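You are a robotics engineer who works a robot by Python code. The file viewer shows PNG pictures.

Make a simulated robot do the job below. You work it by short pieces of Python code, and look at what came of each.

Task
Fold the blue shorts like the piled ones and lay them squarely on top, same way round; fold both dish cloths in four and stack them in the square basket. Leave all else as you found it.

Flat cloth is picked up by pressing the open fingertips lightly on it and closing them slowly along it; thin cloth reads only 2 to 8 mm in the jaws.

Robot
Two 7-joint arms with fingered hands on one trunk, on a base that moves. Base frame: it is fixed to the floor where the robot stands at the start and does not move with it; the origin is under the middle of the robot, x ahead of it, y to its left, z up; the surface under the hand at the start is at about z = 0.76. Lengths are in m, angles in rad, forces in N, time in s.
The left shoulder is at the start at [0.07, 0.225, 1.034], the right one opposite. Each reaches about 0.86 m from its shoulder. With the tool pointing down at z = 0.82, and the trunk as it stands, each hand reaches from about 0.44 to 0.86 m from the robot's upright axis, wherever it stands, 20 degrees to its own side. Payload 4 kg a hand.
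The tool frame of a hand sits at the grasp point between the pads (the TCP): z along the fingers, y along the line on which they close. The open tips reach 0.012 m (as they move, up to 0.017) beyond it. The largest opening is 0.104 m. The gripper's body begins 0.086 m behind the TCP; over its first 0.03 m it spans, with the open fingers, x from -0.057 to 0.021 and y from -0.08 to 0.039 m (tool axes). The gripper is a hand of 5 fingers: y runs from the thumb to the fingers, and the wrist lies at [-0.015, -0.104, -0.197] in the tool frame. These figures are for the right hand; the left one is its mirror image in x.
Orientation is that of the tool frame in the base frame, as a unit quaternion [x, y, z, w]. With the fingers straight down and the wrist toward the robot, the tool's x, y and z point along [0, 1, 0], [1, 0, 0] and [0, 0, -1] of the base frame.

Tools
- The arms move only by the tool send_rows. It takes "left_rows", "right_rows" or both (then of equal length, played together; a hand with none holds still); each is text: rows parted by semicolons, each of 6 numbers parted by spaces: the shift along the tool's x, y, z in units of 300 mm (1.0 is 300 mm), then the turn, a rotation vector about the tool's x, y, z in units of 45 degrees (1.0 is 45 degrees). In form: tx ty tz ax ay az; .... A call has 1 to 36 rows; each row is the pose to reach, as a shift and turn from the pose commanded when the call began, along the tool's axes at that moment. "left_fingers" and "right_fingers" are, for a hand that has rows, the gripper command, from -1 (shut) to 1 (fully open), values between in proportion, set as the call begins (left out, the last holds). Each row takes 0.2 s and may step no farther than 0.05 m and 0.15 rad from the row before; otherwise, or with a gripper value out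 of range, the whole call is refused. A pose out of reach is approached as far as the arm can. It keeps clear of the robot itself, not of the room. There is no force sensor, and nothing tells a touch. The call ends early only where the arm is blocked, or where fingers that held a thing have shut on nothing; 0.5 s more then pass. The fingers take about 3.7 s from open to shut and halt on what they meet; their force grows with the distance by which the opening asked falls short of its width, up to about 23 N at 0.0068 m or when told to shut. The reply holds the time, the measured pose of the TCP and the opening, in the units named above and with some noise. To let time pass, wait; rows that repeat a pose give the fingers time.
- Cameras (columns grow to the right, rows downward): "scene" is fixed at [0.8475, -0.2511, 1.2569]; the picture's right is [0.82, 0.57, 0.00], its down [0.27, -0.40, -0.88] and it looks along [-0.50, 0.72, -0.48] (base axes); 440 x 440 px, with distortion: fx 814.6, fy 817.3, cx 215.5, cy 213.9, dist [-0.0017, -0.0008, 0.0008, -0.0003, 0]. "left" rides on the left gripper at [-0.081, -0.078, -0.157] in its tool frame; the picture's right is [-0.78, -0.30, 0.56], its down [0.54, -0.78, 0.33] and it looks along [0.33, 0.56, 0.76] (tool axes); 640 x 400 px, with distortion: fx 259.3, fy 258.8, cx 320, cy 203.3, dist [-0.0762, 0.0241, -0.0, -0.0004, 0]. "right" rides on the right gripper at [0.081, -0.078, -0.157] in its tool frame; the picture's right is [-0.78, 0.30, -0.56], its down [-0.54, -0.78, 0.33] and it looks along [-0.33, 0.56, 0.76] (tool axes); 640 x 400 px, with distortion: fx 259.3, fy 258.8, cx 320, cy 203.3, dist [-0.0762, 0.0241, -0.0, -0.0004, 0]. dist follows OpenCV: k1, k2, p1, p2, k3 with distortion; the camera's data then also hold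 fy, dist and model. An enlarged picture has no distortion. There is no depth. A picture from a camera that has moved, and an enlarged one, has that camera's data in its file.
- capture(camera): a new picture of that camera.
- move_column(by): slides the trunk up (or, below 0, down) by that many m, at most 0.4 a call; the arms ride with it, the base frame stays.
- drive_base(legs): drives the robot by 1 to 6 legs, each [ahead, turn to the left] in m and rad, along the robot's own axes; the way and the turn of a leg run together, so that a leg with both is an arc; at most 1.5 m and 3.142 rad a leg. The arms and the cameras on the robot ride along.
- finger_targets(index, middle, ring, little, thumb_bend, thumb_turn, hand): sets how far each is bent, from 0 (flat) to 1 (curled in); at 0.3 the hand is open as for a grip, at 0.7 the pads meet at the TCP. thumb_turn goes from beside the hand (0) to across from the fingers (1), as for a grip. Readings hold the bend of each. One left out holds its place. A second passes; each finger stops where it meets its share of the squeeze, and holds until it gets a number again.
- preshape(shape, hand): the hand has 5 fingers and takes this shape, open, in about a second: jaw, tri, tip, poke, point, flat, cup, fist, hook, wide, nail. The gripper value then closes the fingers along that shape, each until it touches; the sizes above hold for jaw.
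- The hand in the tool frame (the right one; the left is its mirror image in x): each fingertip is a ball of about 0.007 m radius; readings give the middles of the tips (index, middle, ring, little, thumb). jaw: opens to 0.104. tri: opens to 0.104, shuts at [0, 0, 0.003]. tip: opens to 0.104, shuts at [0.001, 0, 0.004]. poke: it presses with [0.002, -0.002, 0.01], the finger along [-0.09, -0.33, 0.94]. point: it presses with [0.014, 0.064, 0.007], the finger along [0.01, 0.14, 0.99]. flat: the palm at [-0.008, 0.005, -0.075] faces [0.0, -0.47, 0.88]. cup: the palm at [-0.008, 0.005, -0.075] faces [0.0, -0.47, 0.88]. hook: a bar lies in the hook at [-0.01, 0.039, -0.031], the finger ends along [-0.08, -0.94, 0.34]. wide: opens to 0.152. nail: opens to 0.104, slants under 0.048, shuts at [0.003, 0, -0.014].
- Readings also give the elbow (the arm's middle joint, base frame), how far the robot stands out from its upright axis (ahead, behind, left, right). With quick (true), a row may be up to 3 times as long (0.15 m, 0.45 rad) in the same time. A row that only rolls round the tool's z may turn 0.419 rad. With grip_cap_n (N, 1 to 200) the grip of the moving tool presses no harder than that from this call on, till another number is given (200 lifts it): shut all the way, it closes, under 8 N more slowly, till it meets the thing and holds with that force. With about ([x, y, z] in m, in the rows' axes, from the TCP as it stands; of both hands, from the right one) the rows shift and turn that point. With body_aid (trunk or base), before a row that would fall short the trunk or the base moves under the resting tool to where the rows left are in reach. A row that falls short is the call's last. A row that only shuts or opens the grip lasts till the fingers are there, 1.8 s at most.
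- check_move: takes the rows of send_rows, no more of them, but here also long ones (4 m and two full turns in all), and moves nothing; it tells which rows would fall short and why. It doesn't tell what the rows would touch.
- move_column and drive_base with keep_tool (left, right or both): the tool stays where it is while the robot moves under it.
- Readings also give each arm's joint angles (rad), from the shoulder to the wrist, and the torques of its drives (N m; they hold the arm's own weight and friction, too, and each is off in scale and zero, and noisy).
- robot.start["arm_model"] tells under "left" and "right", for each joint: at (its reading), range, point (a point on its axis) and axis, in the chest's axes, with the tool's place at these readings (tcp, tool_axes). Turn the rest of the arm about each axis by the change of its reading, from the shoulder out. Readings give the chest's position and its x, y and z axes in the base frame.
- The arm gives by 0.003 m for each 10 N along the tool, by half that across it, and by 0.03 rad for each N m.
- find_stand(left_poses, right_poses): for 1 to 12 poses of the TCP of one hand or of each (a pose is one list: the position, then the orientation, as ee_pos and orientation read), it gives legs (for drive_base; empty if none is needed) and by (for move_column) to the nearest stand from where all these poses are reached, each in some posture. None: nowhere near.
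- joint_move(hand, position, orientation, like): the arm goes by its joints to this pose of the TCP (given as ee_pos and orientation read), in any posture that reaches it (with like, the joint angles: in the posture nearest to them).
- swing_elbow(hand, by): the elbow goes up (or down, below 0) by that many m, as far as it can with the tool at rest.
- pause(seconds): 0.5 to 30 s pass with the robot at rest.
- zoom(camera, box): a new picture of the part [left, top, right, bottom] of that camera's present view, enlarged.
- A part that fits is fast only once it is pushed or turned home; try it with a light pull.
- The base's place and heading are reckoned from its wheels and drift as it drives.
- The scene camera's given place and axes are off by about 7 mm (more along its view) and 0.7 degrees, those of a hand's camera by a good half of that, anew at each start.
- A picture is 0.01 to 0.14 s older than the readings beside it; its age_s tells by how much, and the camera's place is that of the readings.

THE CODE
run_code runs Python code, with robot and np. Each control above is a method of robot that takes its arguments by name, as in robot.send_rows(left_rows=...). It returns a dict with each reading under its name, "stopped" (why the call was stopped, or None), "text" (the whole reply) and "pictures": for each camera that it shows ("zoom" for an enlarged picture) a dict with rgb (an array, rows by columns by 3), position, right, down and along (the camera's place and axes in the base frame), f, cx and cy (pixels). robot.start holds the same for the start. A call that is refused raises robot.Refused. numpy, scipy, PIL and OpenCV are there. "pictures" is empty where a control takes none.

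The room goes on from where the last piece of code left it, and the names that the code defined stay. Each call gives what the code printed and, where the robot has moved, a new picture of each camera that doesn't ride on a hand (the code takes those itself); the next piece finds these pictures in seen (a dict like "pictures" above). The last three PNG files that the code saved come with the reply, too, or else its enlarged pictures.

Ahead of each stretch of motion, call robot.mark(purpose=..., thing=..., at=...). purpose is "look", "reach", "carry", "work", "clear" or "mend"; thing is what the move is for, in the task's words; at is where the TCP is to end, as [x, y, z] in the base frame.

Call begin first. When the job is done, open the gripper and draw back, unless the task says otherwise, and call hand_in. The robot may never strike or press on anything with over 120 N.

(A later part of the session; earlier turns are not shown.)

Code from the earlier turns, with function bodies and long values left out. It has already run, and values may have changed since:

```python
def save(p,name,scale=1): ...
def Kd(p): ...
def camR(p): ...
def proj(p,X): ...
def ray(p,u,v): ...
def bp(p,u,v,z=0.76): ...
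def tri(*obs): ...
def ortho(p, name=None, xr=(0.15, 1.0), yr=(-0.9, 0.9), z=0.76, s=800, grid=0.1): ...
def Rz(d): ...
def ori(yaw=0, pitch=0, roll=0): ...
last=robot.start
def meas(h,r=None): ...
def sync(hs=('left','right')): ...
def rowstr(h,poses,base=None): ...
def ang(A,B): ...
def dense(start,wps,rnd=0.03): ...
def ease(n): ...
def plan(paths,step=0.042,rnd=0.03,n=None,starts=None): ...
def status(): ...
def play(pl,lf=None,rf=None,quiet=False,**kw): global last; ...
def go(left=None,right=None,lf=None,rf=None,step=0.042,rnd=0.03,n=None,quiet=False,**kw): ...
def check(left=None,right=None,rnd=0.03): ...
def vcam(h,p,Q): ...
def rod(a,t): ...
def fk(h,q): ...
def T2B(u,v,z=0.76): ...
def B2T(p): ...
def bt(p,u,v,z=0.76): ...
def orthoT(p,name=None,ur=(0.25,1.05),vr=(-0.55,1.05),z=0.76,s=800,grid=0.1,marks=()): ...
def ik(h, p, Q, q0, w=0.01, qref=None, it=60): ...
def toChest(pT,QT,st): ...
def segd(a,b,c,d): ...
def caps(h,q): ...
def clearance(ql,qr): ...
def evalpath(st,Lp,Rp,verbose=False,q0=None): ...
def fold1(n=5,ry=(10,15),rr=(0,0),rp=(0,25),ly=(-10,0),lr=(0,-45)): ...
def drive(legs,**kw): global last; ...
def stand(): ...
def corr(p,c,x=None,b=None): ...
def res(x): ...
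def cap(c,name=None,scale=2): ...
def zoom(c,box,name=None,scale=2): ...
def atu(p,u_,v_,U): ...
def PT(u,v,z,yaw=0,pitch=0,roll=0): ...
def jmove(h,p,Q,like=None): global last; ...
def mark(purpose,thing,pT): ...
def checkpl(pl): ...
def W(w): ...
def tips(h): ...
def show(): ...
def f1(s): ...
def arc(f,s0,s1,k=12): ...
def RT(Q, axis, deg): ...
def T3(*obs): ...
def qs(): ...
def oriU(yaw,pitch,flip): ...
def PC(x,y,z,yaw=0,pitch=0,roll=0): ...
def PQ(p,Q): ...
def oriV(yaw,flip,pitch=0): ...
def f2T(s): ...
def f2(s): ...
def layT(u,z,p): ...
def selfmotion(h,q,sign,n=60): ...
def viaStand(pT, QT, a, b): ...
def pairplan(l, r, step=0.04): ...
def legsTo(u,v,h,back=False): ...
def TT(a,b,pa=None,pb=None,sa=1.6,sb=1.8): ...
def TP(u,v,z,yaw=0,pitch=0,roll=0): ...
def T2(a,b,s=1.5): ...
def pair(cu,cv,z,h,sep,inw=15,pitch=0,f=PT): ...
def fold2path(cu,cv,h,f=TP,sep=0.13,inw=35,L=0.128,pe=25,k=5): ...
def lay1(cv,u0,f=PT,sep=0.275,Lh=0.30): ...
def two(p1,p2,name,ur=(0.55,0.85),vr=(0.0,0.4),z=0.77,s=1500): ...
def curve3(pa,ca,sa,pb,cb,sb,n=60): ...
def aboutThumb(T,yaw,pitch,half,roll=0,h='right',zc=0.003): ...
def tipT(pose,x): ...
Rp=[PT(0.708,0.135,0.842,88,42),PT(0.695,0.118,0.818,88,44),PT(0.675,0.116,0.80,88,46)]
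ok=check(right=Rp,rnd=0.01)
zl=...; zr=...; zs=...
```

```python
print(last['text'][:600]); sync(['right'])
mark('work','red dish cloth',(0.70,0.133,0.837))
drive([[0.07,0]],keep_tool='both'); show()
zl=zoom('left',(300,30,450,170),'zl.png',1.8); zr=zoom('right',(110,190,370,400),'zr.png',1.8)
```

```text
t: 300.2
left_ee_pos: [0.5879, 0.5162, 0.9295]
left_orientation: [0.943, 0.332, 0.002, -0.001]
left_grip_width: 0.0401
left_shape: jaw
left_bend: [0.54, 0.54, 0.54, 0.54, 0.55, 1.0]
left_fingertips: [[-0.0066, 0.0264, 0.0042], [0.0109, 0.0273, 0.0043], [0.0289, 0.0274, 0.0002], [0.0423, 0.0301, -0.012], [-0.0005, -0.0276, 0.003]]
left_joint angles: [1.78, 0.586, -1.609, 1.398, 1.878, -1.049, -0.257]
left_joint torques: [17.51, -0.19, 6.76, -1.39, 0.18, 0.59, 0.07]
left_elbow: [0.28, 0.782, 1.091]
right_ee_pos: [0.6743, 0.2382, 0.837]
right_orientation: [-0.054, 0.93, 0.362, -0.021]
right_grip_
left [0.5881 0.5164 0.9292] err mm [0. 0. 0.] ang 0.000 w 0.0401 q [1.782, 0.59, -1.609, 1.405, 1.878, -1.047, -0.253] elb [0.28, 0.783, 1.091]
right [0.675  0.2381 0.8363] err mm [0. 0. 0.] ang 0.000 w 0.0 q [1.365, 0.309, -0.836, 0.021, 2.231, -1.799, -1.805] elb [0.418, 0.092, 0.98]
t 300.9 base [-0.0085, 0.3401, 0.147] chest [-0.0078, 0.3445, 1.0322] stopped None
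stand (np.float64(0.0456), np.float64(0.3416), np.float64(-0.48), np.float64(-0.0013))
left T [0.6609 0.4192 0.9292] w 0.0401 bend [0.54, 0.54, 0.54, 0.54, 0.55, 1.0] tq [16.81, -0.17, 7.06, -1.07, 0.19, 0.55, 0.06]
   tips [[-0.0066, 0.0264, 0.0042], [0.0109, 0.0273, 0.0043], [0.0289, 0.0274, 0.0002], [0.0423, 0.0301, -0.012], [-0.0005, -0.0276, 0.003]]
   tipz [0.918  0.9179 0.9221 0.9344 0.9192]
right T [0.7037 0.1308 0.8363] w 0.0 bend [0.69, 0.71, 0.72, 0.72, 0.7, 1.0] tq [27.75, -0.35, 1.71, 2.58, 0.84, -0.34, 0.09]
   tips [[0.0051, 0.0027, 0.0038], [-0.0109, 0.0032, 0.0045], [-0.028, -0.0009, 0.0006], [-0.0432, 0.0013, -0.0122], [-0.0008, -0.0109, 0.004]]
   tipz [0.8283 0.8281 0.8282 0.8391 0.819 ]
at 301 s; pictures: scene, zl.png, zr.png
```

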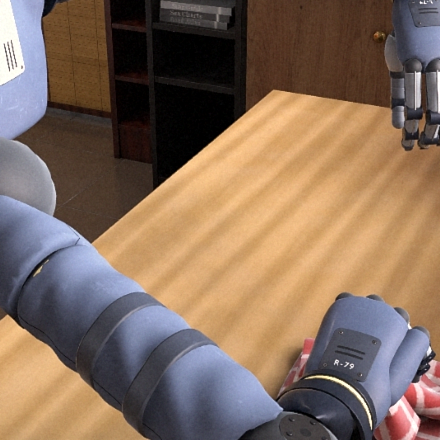

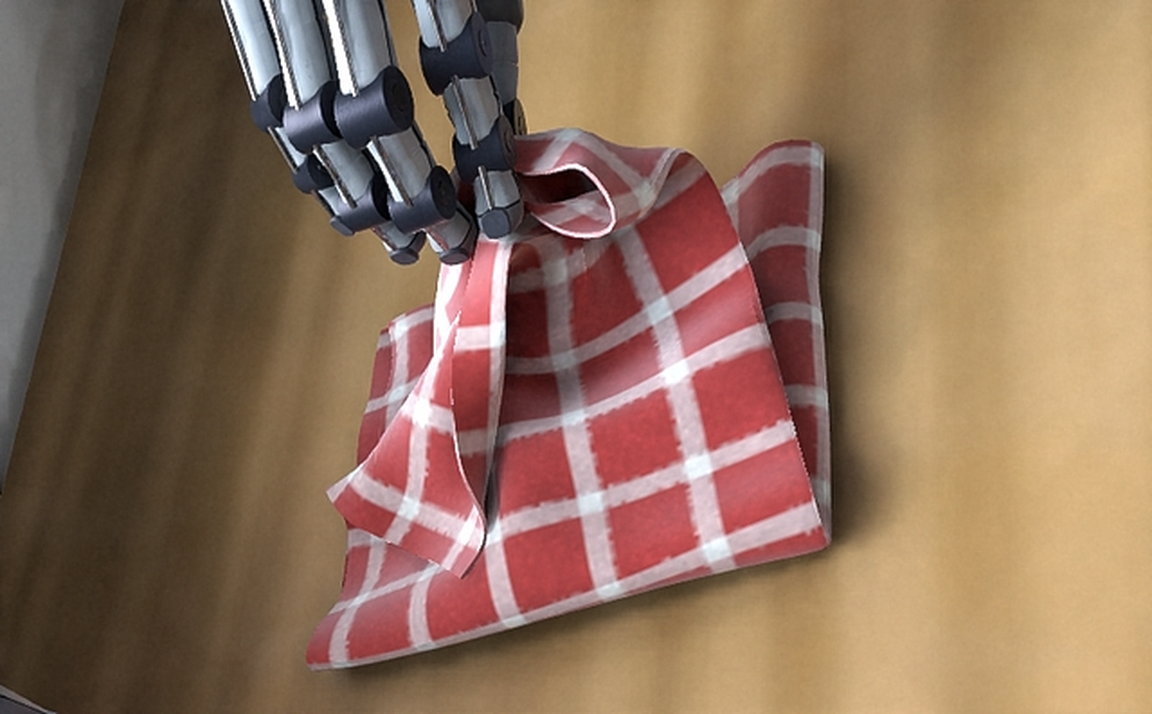

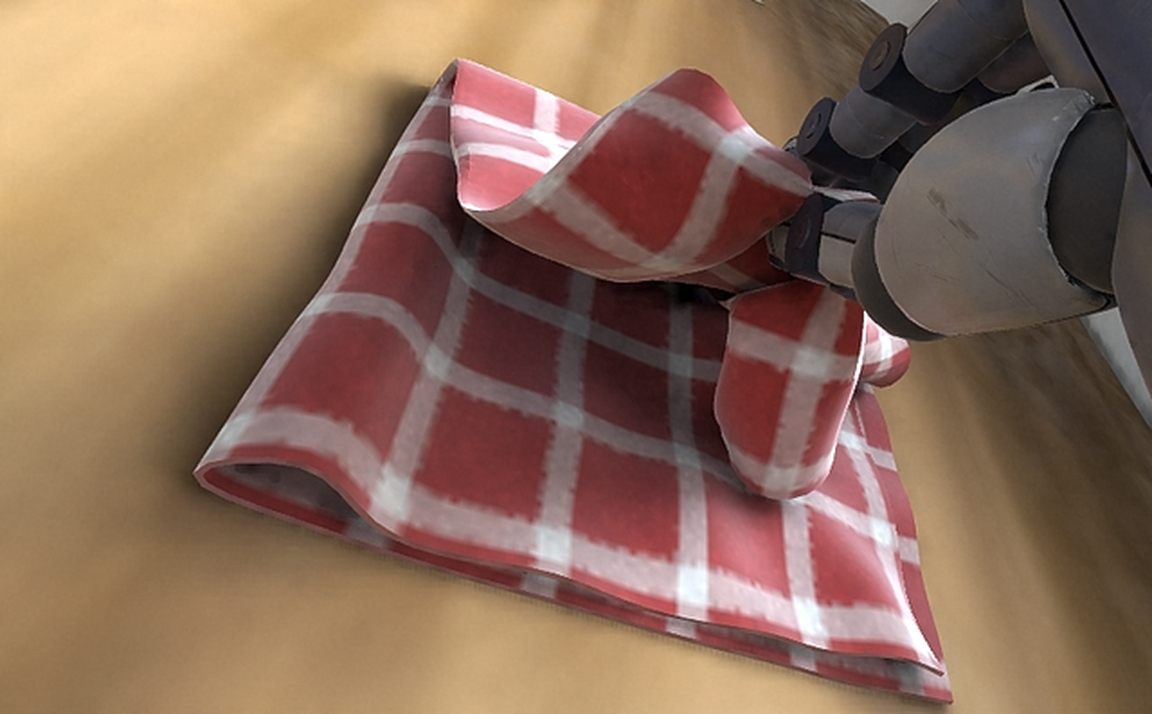

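```python
print([l for l in last['text'].split('\n') if not l.startswith(('left_','right_'))])
Rp=[PT(0.70,0.15,0.855,86,32,-20)]
ok=check(right=Rp,rnd=0.01)
if 'every row is in reach' in ok['text']:
    mark('mend','red dish cloth',(0.70,0.15,0.855))
    go(right=Rp,step=0.02,rnd=0.01)
    drive([[0.07,0]],keep_tool='both'); show()
    zl=zoom('left',(300,30,450,170),'zl.png',1.8); zr=zoom('right',(110,190,370,400),'zr.png',1.8); zs=zoom('scene',(280,280,440,440),'zs.png',2)
```

```text
['t: 300.9', 'trunk travel left (down, up): [-0.527, 0.413]', 'robot x, y, heading: [-0.0085, 0.3401, 0.147]', 'stands out: [0.72, 0.27, 0.46, 0.46]', 'chest position: [-0.0078, 0.3445, 1.0322]', 'chest axes: [[0.9893, 0.1456, -0.0007], [-0.1456, 0.9893, -0.0001], [0.0006, 0.0002, 1.0]]', 'cut short: leg 1']
every row is in reach
right fingertips at the last pose, as now bent (base frame): [[0.664, 0.261, 0.852], [0.679, 0.263, 0.856], [0.695, 0.259, 0.863], [0.705, 0.254, 0.88], [0.673, 0.25, 0.847]]
left [0.5877 0.5162 0.9296] err mm [-0.4 -0.2  0.4] ang 0.000 w 0.0401 q [1.782, 0.59, -1.609, 1.403, 1.878, -1.049, -0.255] elb [0.28, 0.783, 1.091]
right [0.6683 0.2563 0.8552] err mm [-0.1 -0.2  0.2] ang 0.003 w 0.0 q [1.044, 0.618, -0.661, 1.045, 2.046, -1.339, -1.6] elb [0.364, -0.011, 0.906]
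t 303.4 base [-0.0085, 0.3401, 0.147] chest [-0.0083, 0.3442, 1.0312] stopped None
left [0.5862 0.5163 0.9295] err mm [0. 0. 0.] ang 0.000 w 0.0401 q [1.838, 0.728, -1.639, 1.728, 1.806, -1.004, -0.045] elb [0.314, 0.826, 1.098]
right [0.6662 0.2568 0.8561] err mm [0. 0. 0.] ang 0.000 w 0.0 q [0.845, 0.794, -0.59, 1.44, 2.077, -1.227, -1.464] elb [0.383, -0.055, 0.885]
t 305.6 base [0.0617, 0.3528, 0.144] chest [0.0593, 0.3545, 1.0314] stopped None
stand (np.float64(0.1134), np.float64(0.3411), np.float64(-0.65), np.float64(-0.0021))
left T [0.659  0.4194 0.9295] w 0.0401 bend [0.54, 0.54, 0.54, 0.54, 0.55, 1.0] tq [14.21, -0.54, 7.26, -1.57, -0.04, 0.56, 0.01]
   tips [[-0.0066, 0.0264, 0.0042], [0.0109, 0.0273, 0.0043], [0.0289, 0.0274, 0.0002], [0.0423, 0.0301, -0.012], [-0.0005, -0.0276, 0.003]]
   tipz [0.9183 0.9183 0.9225 0.9348 0.9195]
right T [0.6979 0.1506 0.8561] w 0.0 bend [0.69, 0.71, 0.72, 0.72, 0.7, 1.0] tq [19.87, 2.8, 7.38, 3.58, 0.76, 0.8, 0.03]
   tips [[0.0051, 0.0027, 0.0038], [-0.0109, 0.0032, 0.0045], [-0.028, -0.0009, 0.0006], [-0.0432, 0.0013, -0.0122], [-0.0008, -0.0109, 0.004]]
   tipz [0.8457 0.8508 0.8577 0.8742 0.8407]
at 306 s; pictures: scene, zl.png, zr.png, zs.png
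```

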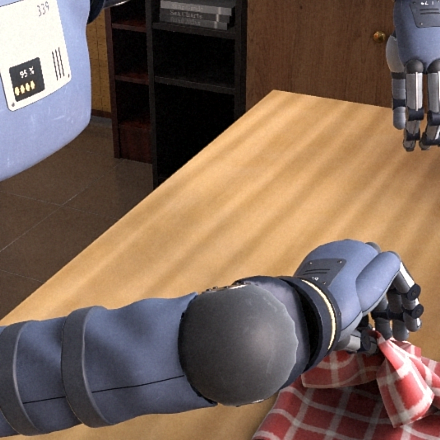

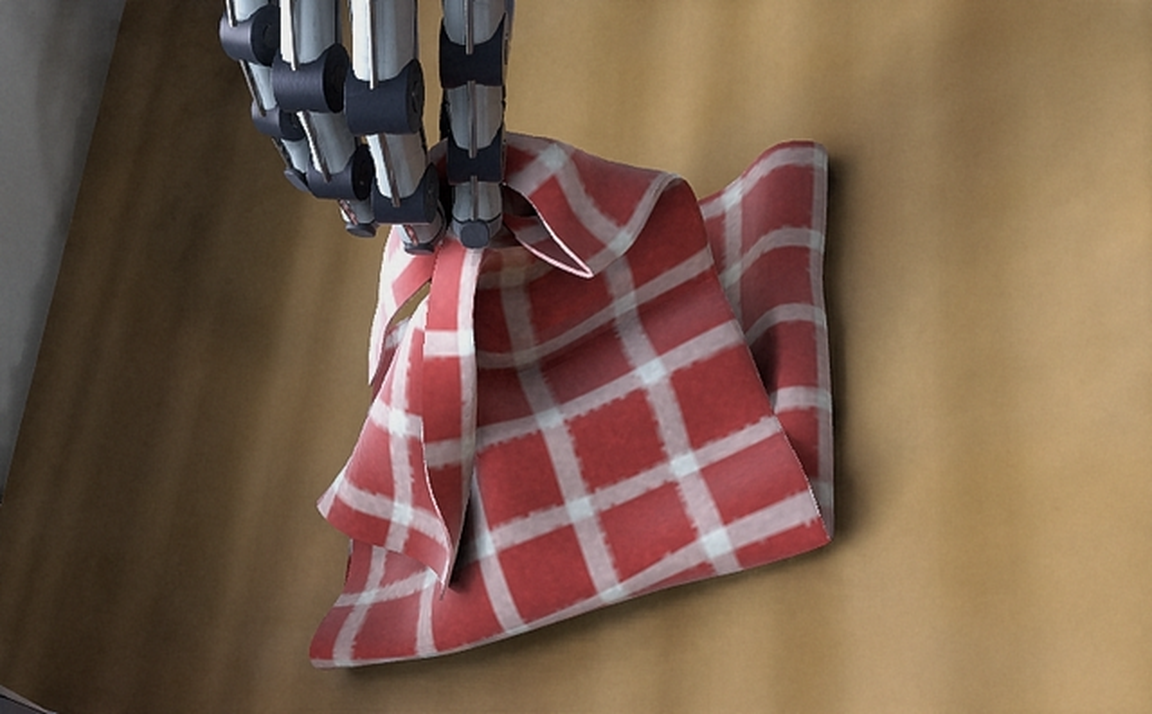

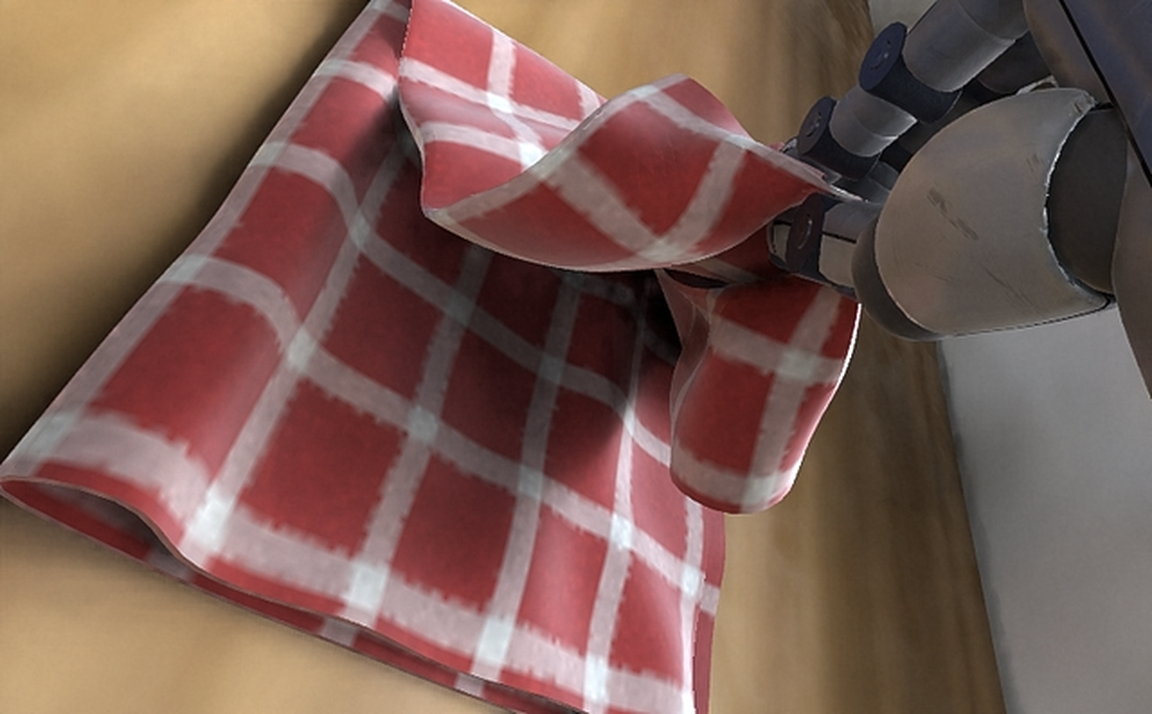

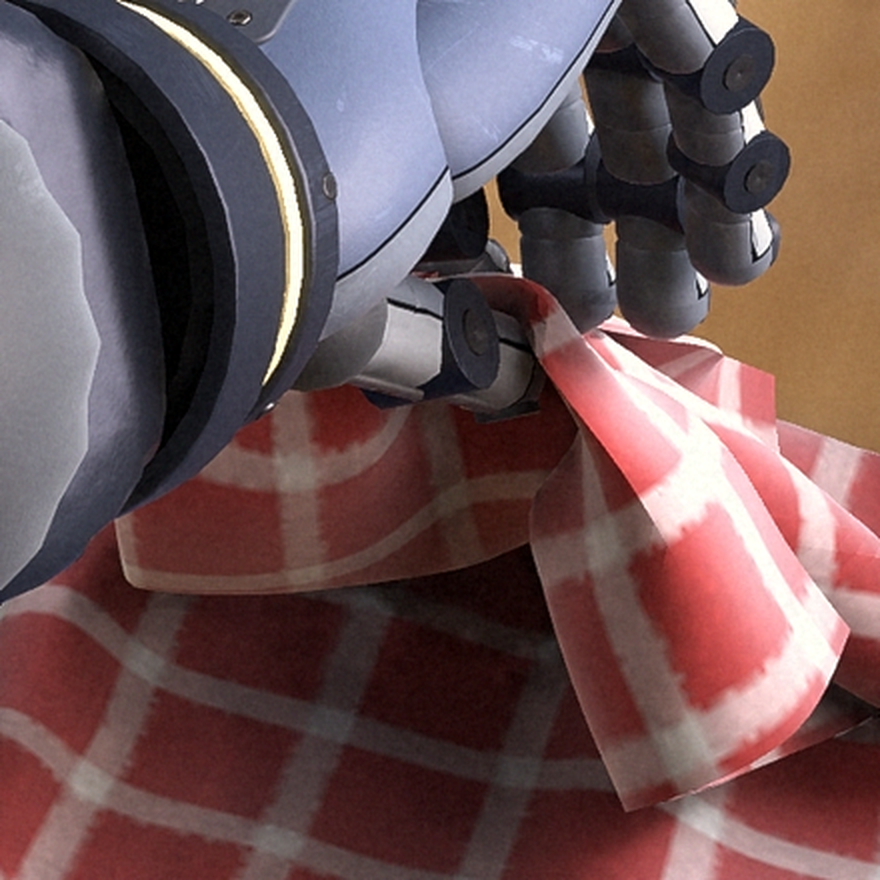

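```python
mark('work','red dish cloth',(0.675,0.122,0.80))
last=robot.swing_elbow(hand='right',by=0.09); status()
Rp=[PT(0.69,0.128,0.83,88,36,-14),PT(0.675,0.120,0.80,90,38,-8)]
ok=check(right=Rp,rnd=0.01)
if 'every row is in reach' in ok['text']:
    go(right=Rp,step=0.02,rnd=0.01)
    zl=zoom('left',(300,30,450,170),'zl.png',1.8); zr=zoom('right',(110,190,370,400),'zr.png',1.8); zs=zoom('scene',(280,280,440,440),'zs.png',2)
```

```text
left [0.5867 0.5164 0.9291] err mm [ 0.5  0.1 -0.4] ang 0.002 w 0.0401 q [1.838, 0.728, -1.639, 1.726, 1.806, -1.005, -0.047] elb [0.314, 0.826, 1.098]
right [0.6669 0.2568 0.8561] err mm [0.7 0.  0. ] ang 0.000 w 0.0 q [1.234, 0.979, -1.265, 1.44, 2.545, -0.986, -1.709] elb [0.388, -0.091, 0.971]
t 307.3 base [0.0616, 0.3528, 0.144] chest [0.0597, 0.3546, 1.0309] stopped None
every row is in reach
right fingertips at the last pose, as now bent (base frame): [[0.643, 0.227, 0.798], [0.659, 0.231, 0.799], [0.676, 0.228, 0.802], [0.69, 0.223, 0.815], [0.652, 0.218, 0.79]]
left [0.5868 0.516  0.9295] err mm [ 0.6 -0.3  0. ] ang 0.000 w 0.0401 q [1.836, 0.728, -1.639, 1.726, 1.805, -1.002, -0.045] elb [0.314, 0.826, 1.099]
right [0.6485 0.2227 0.7995] err mm [ 0.2 -0.3 -0.5] ang 0.003 w 0.0 q [0.984, 0.883, -1.019, 1.194, 2.531, -1.312, -1.714] elb [0.386, -0.072, 0.918]
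t 309.0 base [0.0616, 0.3528, 0.144] chest [0.0597, 0.3544, 1.0319] stopped None
at 309 s; pictures: scene, zl.png, zr.png, zs.png
```

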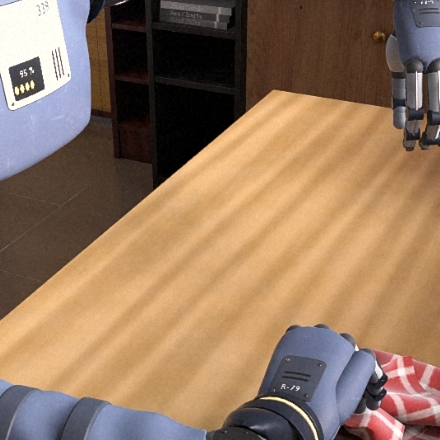

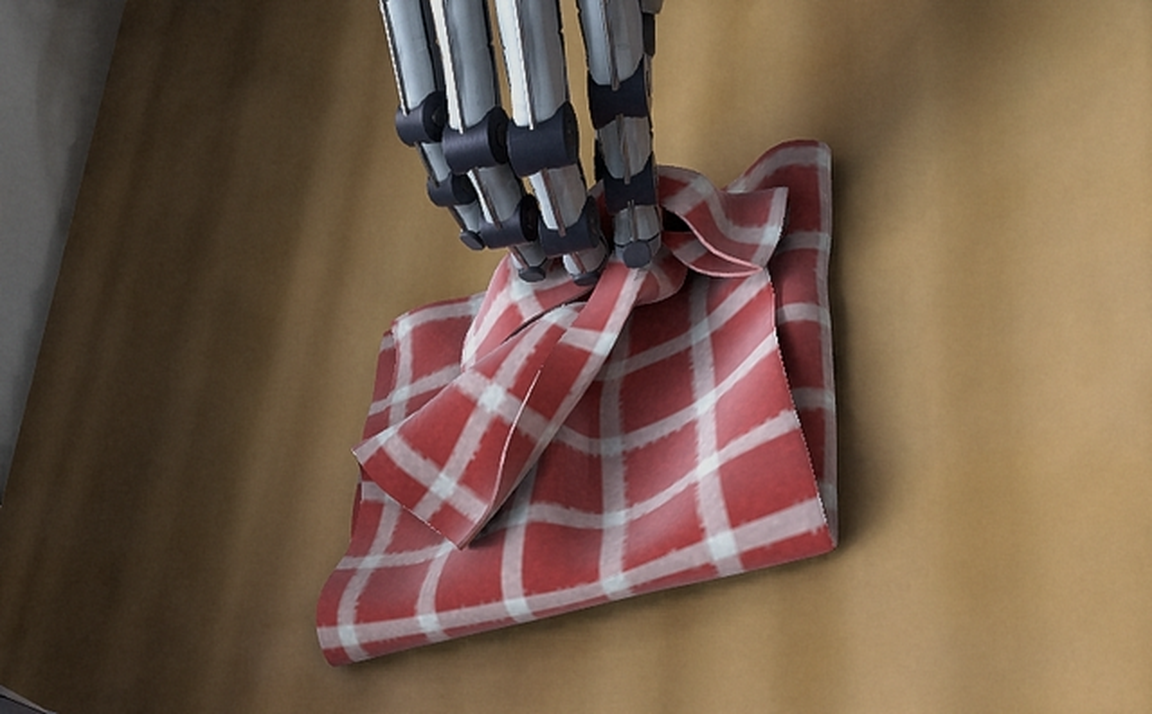

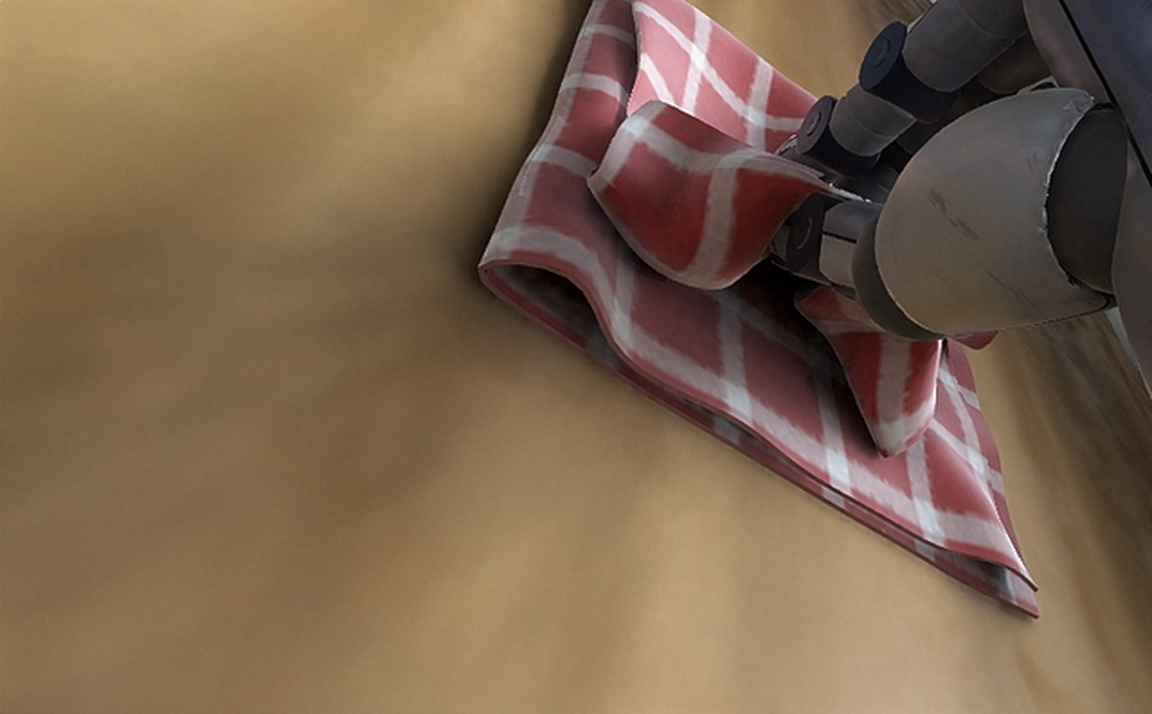

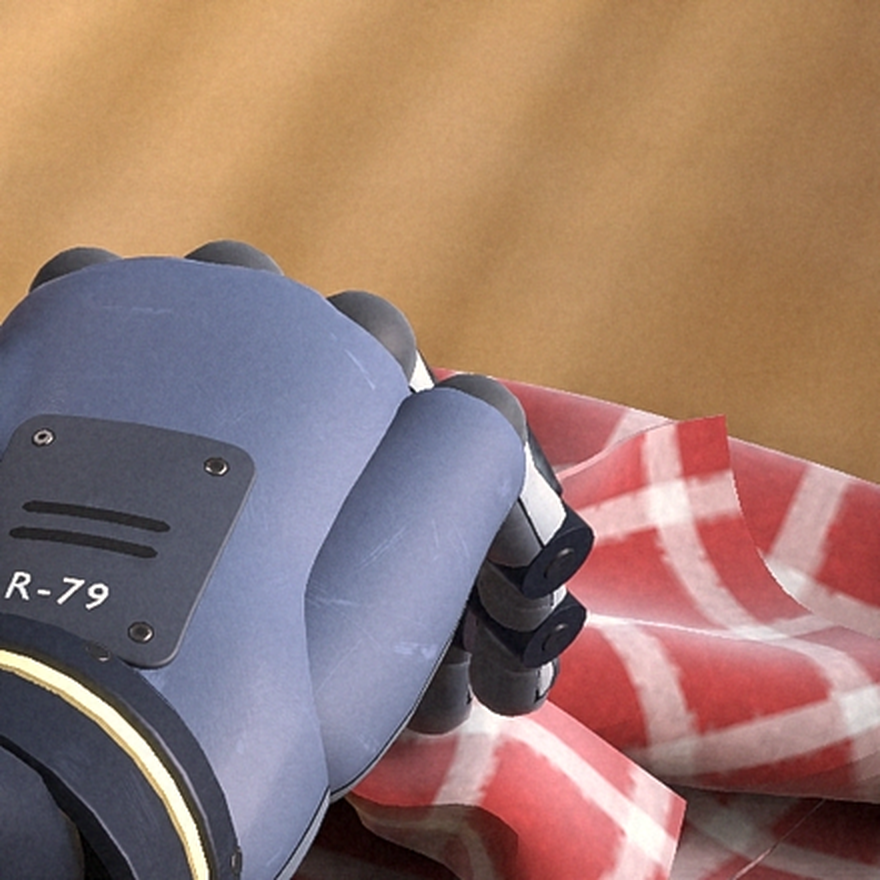

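```python
mark('work','red dish cloth',(0.675,0.05,0.787))
Rp=[PT(0.675,0.116,0.797,90,22,-4)]
go(right=Rp,rf=W(0.03),n=5,quiet=True)
z0=zoom('left',(300,30,450,170),'z0.png',1.8)
go(right=[PT(0.673,0.095,0.787,90,10,0),PT(0.673,0.045,0.785,90,8,0)],step=0.018,rnd=0.01,quiet=True); show()
zl=zoom('left',(300,30,450,170),'zl.png',1.8); zr=cap('right','r.png',1.5)
```

```text
left T [0.6594 0.4193 0.929 ] w 0.0401 bend [0.54, 0.54, 0.54, 0.54, 0.55, 1.0] tq [14.73, -0.35, 7.37, -1.86, 0.01, 0.61, 0.09]
   tips [[-0.0066, 0.0264, 0.0042], [0.0109, 0.0273, 0.0043], [0.0289, 0.0274, 0.0002], [0.0423, 0.0301, -0.012], [-0.0005, -0.0276, 0.003]]
   tipz [0.9178 0.9177 0.9219 0.9342 0.919 ]
right T [0.6727 0.0452 0.7844] w 0.0308 bend [0.58, 0.58, 0.58, 0.59, 0.58, 1.0] tq [22.32, 1.73, 7.7, 0.5, 0.56, 0.25, 0.08]
   tips [[0.0053, 0.0226, 0.0036], [-0.0111, 0.0237, 0.0048], [-0.0275, 0.022, 0.0014], [-0.0428, 0.0255, -0.0115], [0.0005, -0.0229, 0.0033]]
   tipz [0.777  0.776  0.7791 0.7924 0.7709]
at 313 s; pictures: scene, z0.png, zl.png, r.png
```

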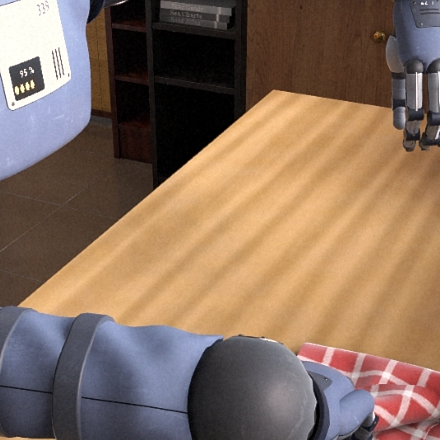

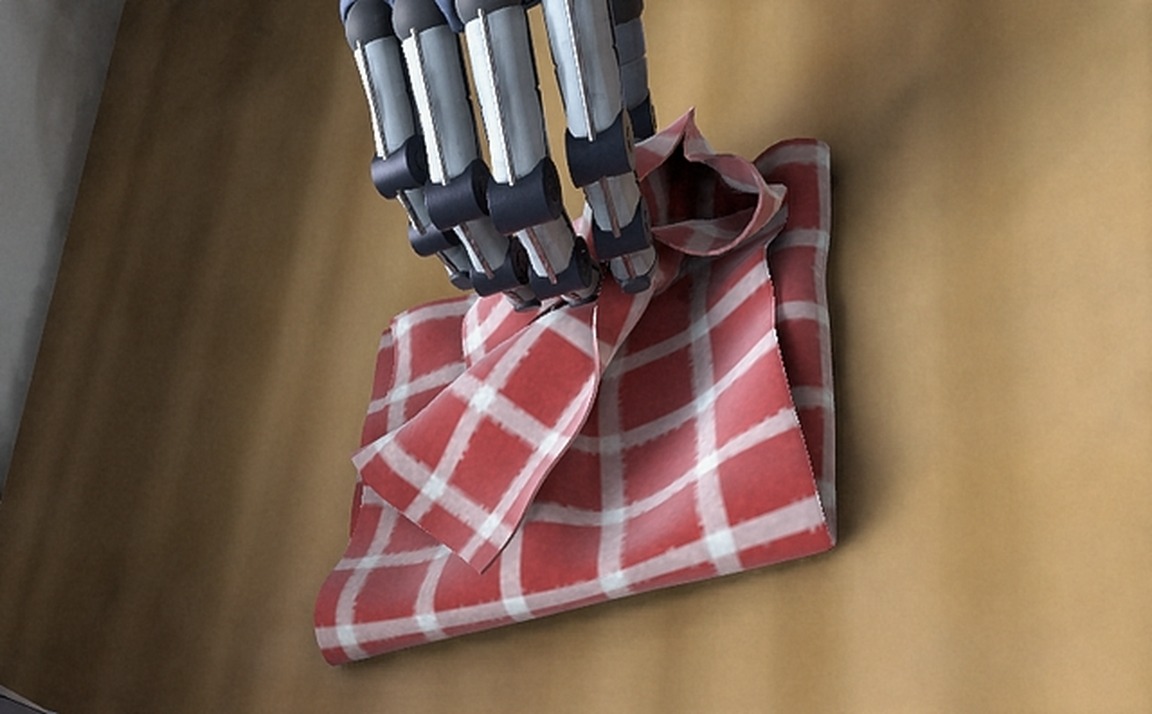

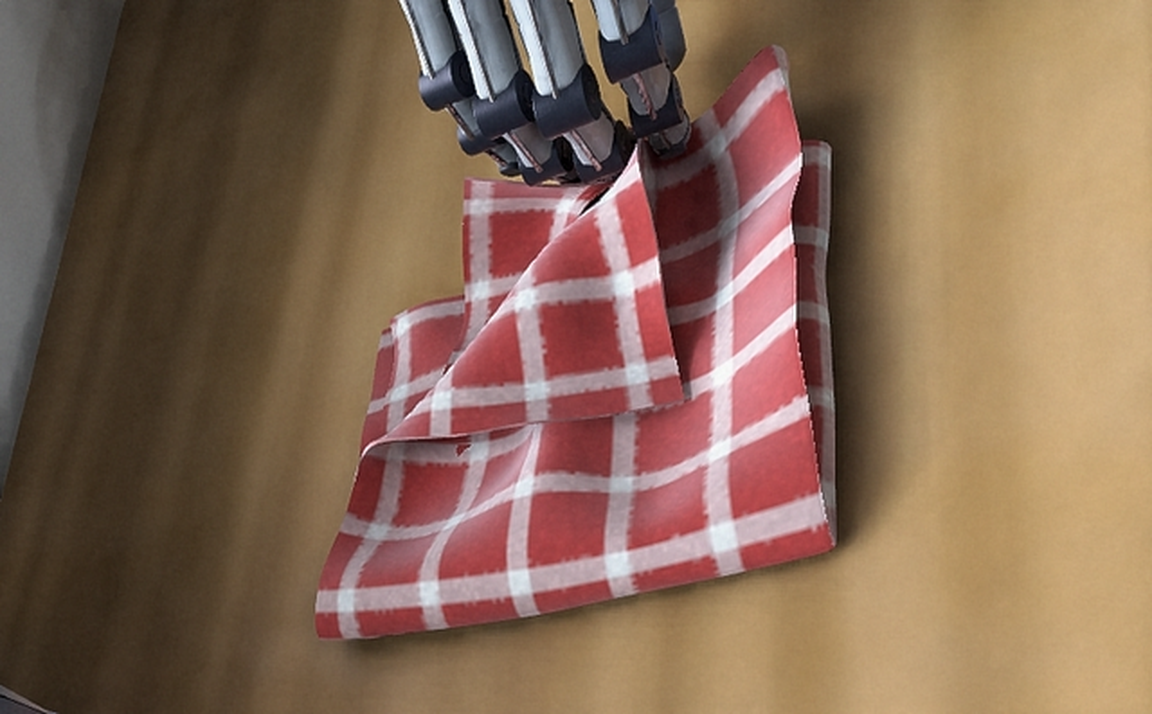

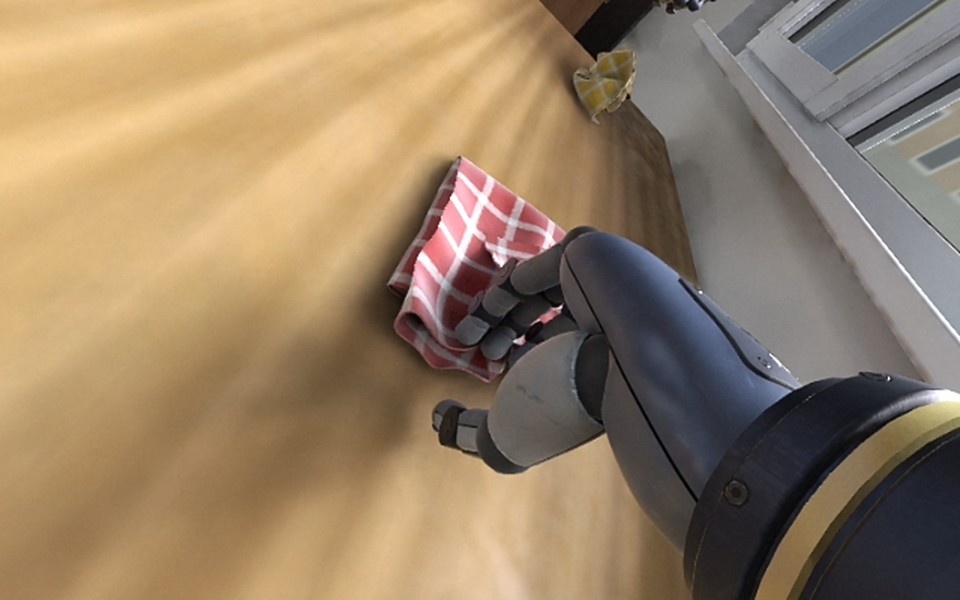

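```python
mark('mend','red dish cloth',(0.71,0.10,0.87))
Rp=[PT(0.673,0.04,0.82,88,5),PT(0.72,0.08,0.88,30,0)]
ok=check(right=Rp)
if 'every row is in reach' in ok['text']:
    go(right=Rp)
    p1=zoom('left',(300,30,450,170),'zl.png',1.8); p2=cap('right','r.png',1.5); two(p1,p2,'o.png',(0.58,0.83),(0.02,0.30),0.772,2200)
```

```text
every row is in reach
right fingertips at the last pose, as now bent (base frame): [[0.713, 0.209, 0.875], [0.724, 0.197, 0.875], [0.734, 0.183, 0.878], [0.746, 0.173, 0.891], [0.681, 0.176, 0.876]]
left [0.5866 0.5162 0.9291] err mm [ 0.4 -0.1 -0.4] ang 0.002 w 0.0401 q [1.838, 0.728, -1.637, 1.726, 1.808, -1.005, -0.047] elb [0.314, 0.826, 1.098]
right [0.6994 0.1905 0.8794] err mm [ 0.4  0.1 -0.6] ang 0.007 w 0.0308 q [1.527, 0.984, -1.372, 1.627, 1.491, -1.087, 0.115] elb [0.397, -0.09, 1.026]
t 315.4 base [0.0616, 0.3528, 0.144] chest [0.0597, 0.3546, 1.0306] stopped None
at 315 s; pictures: scene, zl.png, r.png, o.png
```

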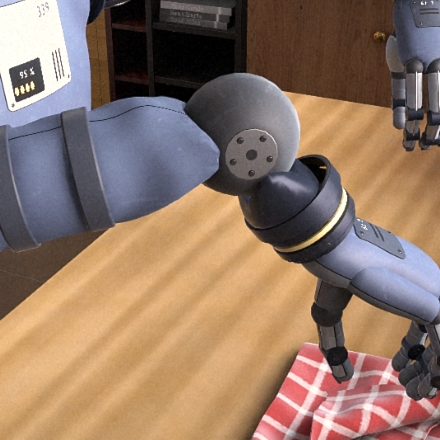

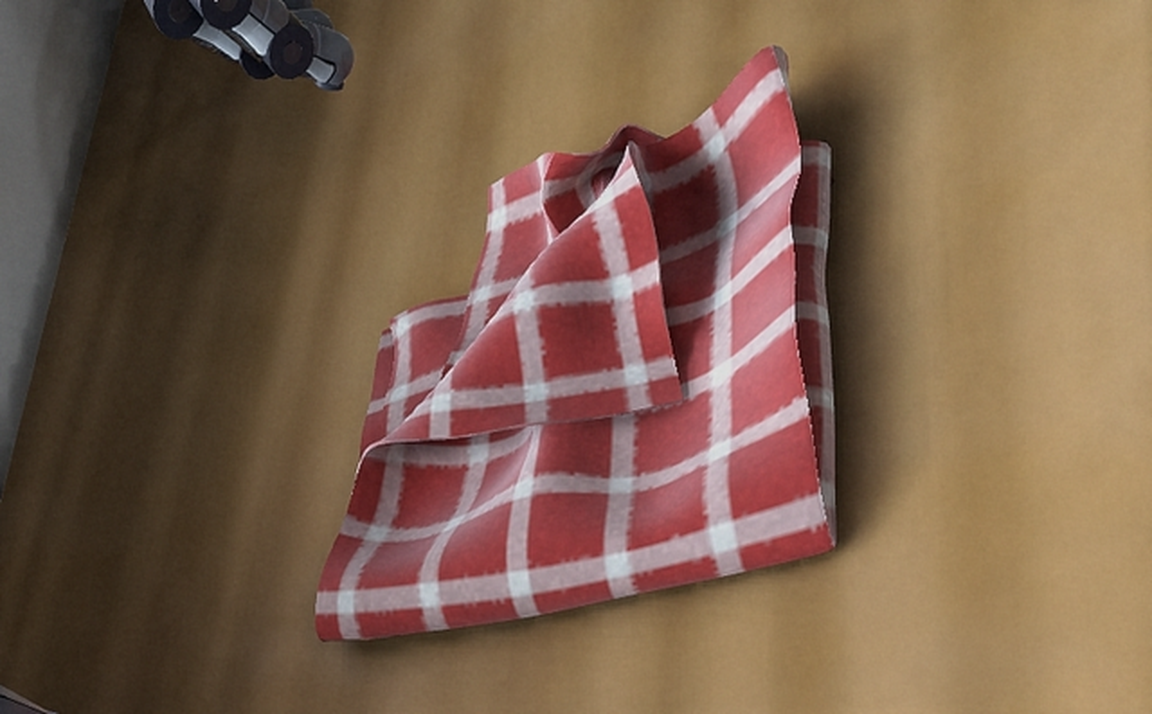

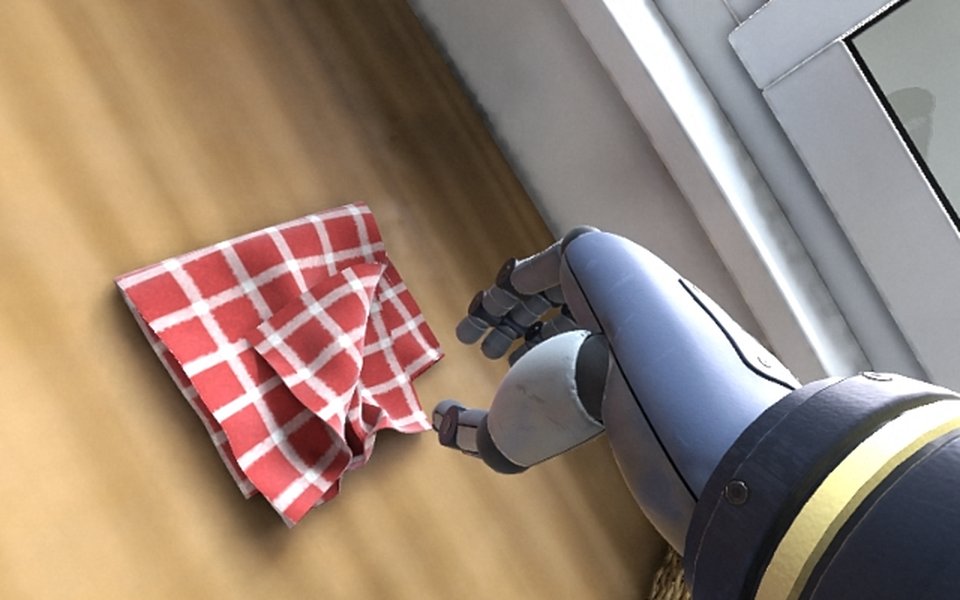

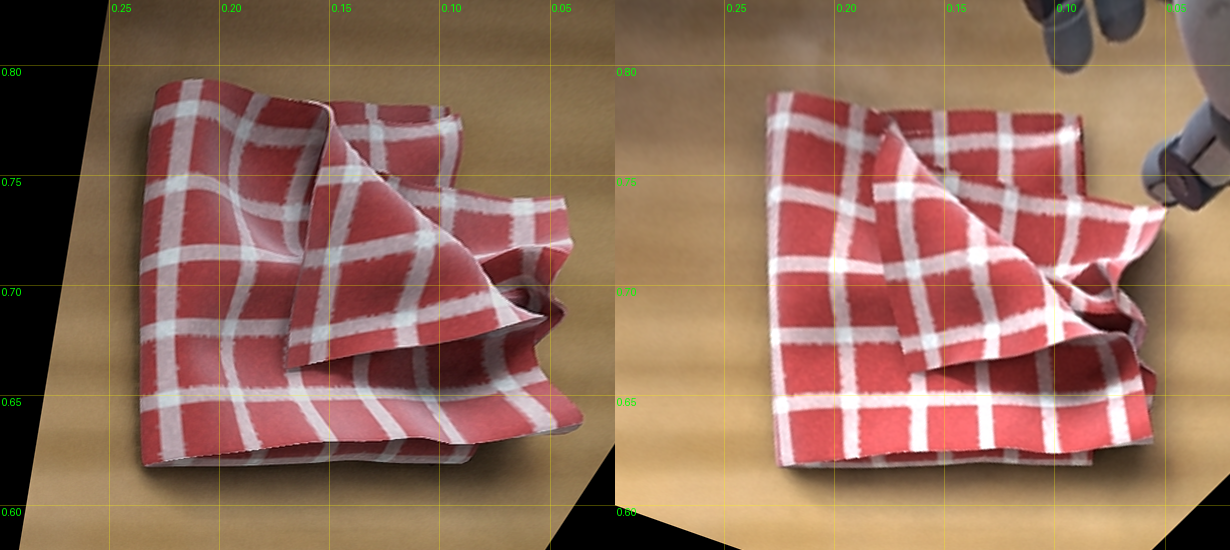

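```python
zr=zoom('right',(70,120,320,360),'zr.png',2.2); zs=zoom('scene',(270,320,440,440),'zs.png',2)
for nm,a,b in [('tip',(685,402),(254,332)),('tipx',(636,378),(270,338)),('x2',(535,395),(312,305)),('x3',(440,405),(357,280)),('in corner',(490,187),(431,428)),('tube',(775,48),(291,527)),('apex',(632,142),(349,445)),('body1',(622,487),(250,288)),('body2',(718,452),(205,315))]:
    print(nm,T3((p1,a[0]/1.8,a[1]/1.8),(p2,b[0]/1.5,b[1]/1.5)))
```

```text
tip (array([0.6654, 0.1668, 0.7673]), np.float64(0.0021))
tipx (array([0.6745, 0.1584, 0.7745]), np.float64(0.0022))
x2 (array([0.7036, 0.1641, 0.7866]), np.float64(0.0018))
x3 (array([0.7341, 0.1651, 0.7966]), np.float64(0.0007))
in corner (array([0.7356, 0.0497, 0.775 ]), np.float64(0.0022))
tube (array([0.6299, 0.0589, 0.7886]), np.float64(0.0019))
apex (array([0.6756, 0.0765, 0.7909]), np.float64(0.0006))
body1 (array([0.6799, 0.1947, 0.7694]), np.float64(0.0014))
body2 (array([0.6503, 0.1894, 0.7675]), np.float64(0.0018))
at 315 s; pictures: zr.png, zs.png
```

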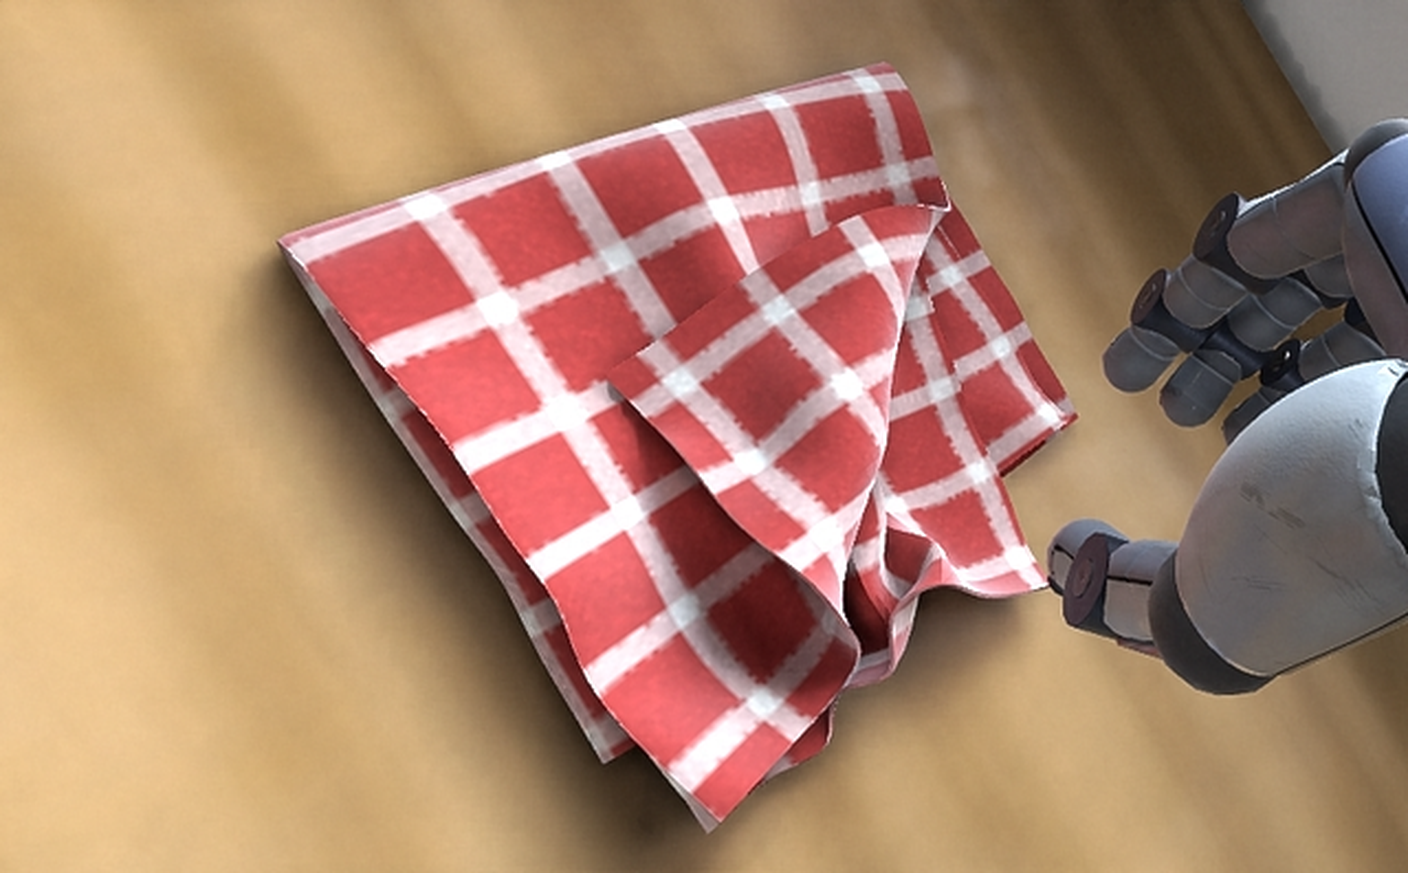

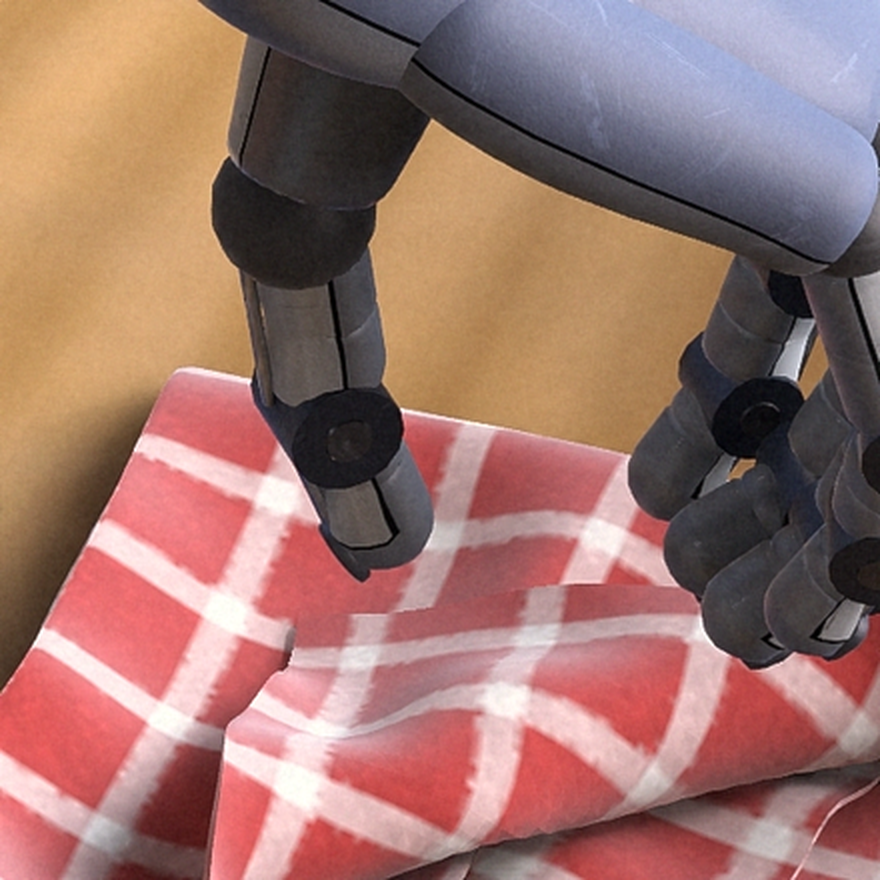

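```python
T=np.array([0.653,0.075,0.7685]); yw=-6
def aT(T,yaw,pitch,half,roll=0): return aboutThumb(T,yaw,pitch,half,roll)
mark('mend','red dish cloth',(0.706,0.07,0.772))
Rp=[aT(T+[0.004,0,0.04],yw,0,0.036),aT(T,yw,0,0.036)]
print([np.round(tipT(Rp[-1],x),4) for x in ([0.006,0.036,0.004],[-0.011,0.036,0.004])],B2T(Rp[-1][0]))
go(right=Rp,rf=W(0.058),step=0.025,rnd=0.015,n=8,quiet=True); show()
z0=zoom('left',(300,30,450,170),'z0.png',1.8)
play({'right':[aT(T,yw,0,0.036+0.0155*min(1,k/6)) for k in range(1,8)]},rf=W(0.09),quiet=True); show()
zl=zoom('left',(300,30,450,170),'zl.png',1.8); zr=cap('right','r.png',1.5)
```

```text
[array([0.7252, 0.0734, 0.7675]), array([0.7235, 0.0565, 0.7675])] [0.6888 0.0712 0.7715]
left T [0.6589 0.4196 0.9296] w 0.0401 bend [0.54, 0.54, 0.54, 0.54, 0.55, 1.0] tq [14.88, -0.58, 7.25, -1.49, -0.14, 0.73, 0.1]
   tips [[-0.0066, 0.0264, 0.0042], [0.0109, 0.0273, 0.0043], [0.0289, 0.0274, 0.0002], [0.0423, 0.0301, -0.012], [-0.0005, -0.0276, 0.003]]
   tipz [0.9184 0.9184 0.9226 0.9349 0.9196]
right T [0.6885 0.0718 0.774 ] w 0.057 bend [0.48, 0.48, 0.48, 0.48, 0.49, 1.0] tq [16.11, -0.26, 7.13, -0.52, -0.28, 0.32, -0.11]
   tips [[0.0061, 0.0358, 0.0032], [-0.0107, 0.0359, 0.0037], [-0.028, 0.0353, 0.0004], [-0.043, 0.0382, -0.012], [0.0, -0.0369, 0.0038]]
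   tipz [0.7638 0.7632 0.7664 0.7788 0.7632]
left T [0.659  0.4196 0.9293] w 0.0401 bend [0.54, 0.54, 0.54, 0.54, 0.55, 1.0] tq [15.02, -0.51, 7.14, -1.5, 0.0, 0.59, 0.08]
   tips [[-0.0066, 0.0264, 0.0042], [0.0109, 0.0273, 0.0043], [0.0289, 0.0274, 0.0002], [0.0423, 0.0301, -0.012], [-0.0005, -0.0276, 0.003]]
   tipz [0.9181 0.918  0.9222 0.9345 0.9193]
right T [0.7043 0.0704 0.7739] w 0.0845 bend [0.41, 0.41, 0.44, 0.45, 0.34, 0.98] tq [16.25, -0.11, 5.89, -0.26, -0.49, 0.25, -0.16]
   tips [[0.0066, 0.044, 0.0042], [-0.0102, 0.0446, 0.004], [-0.0281, 0.0409, -0.0002], [-0.0427, 0.043, -0.0135], [-0.0002, -0.0505, 0.0041]]
   tipz [0.7624 0.7625 0.7667 0.7799 0.7632]
at 320 s; pictures: scene, z0.png, zl.png, r.png
```

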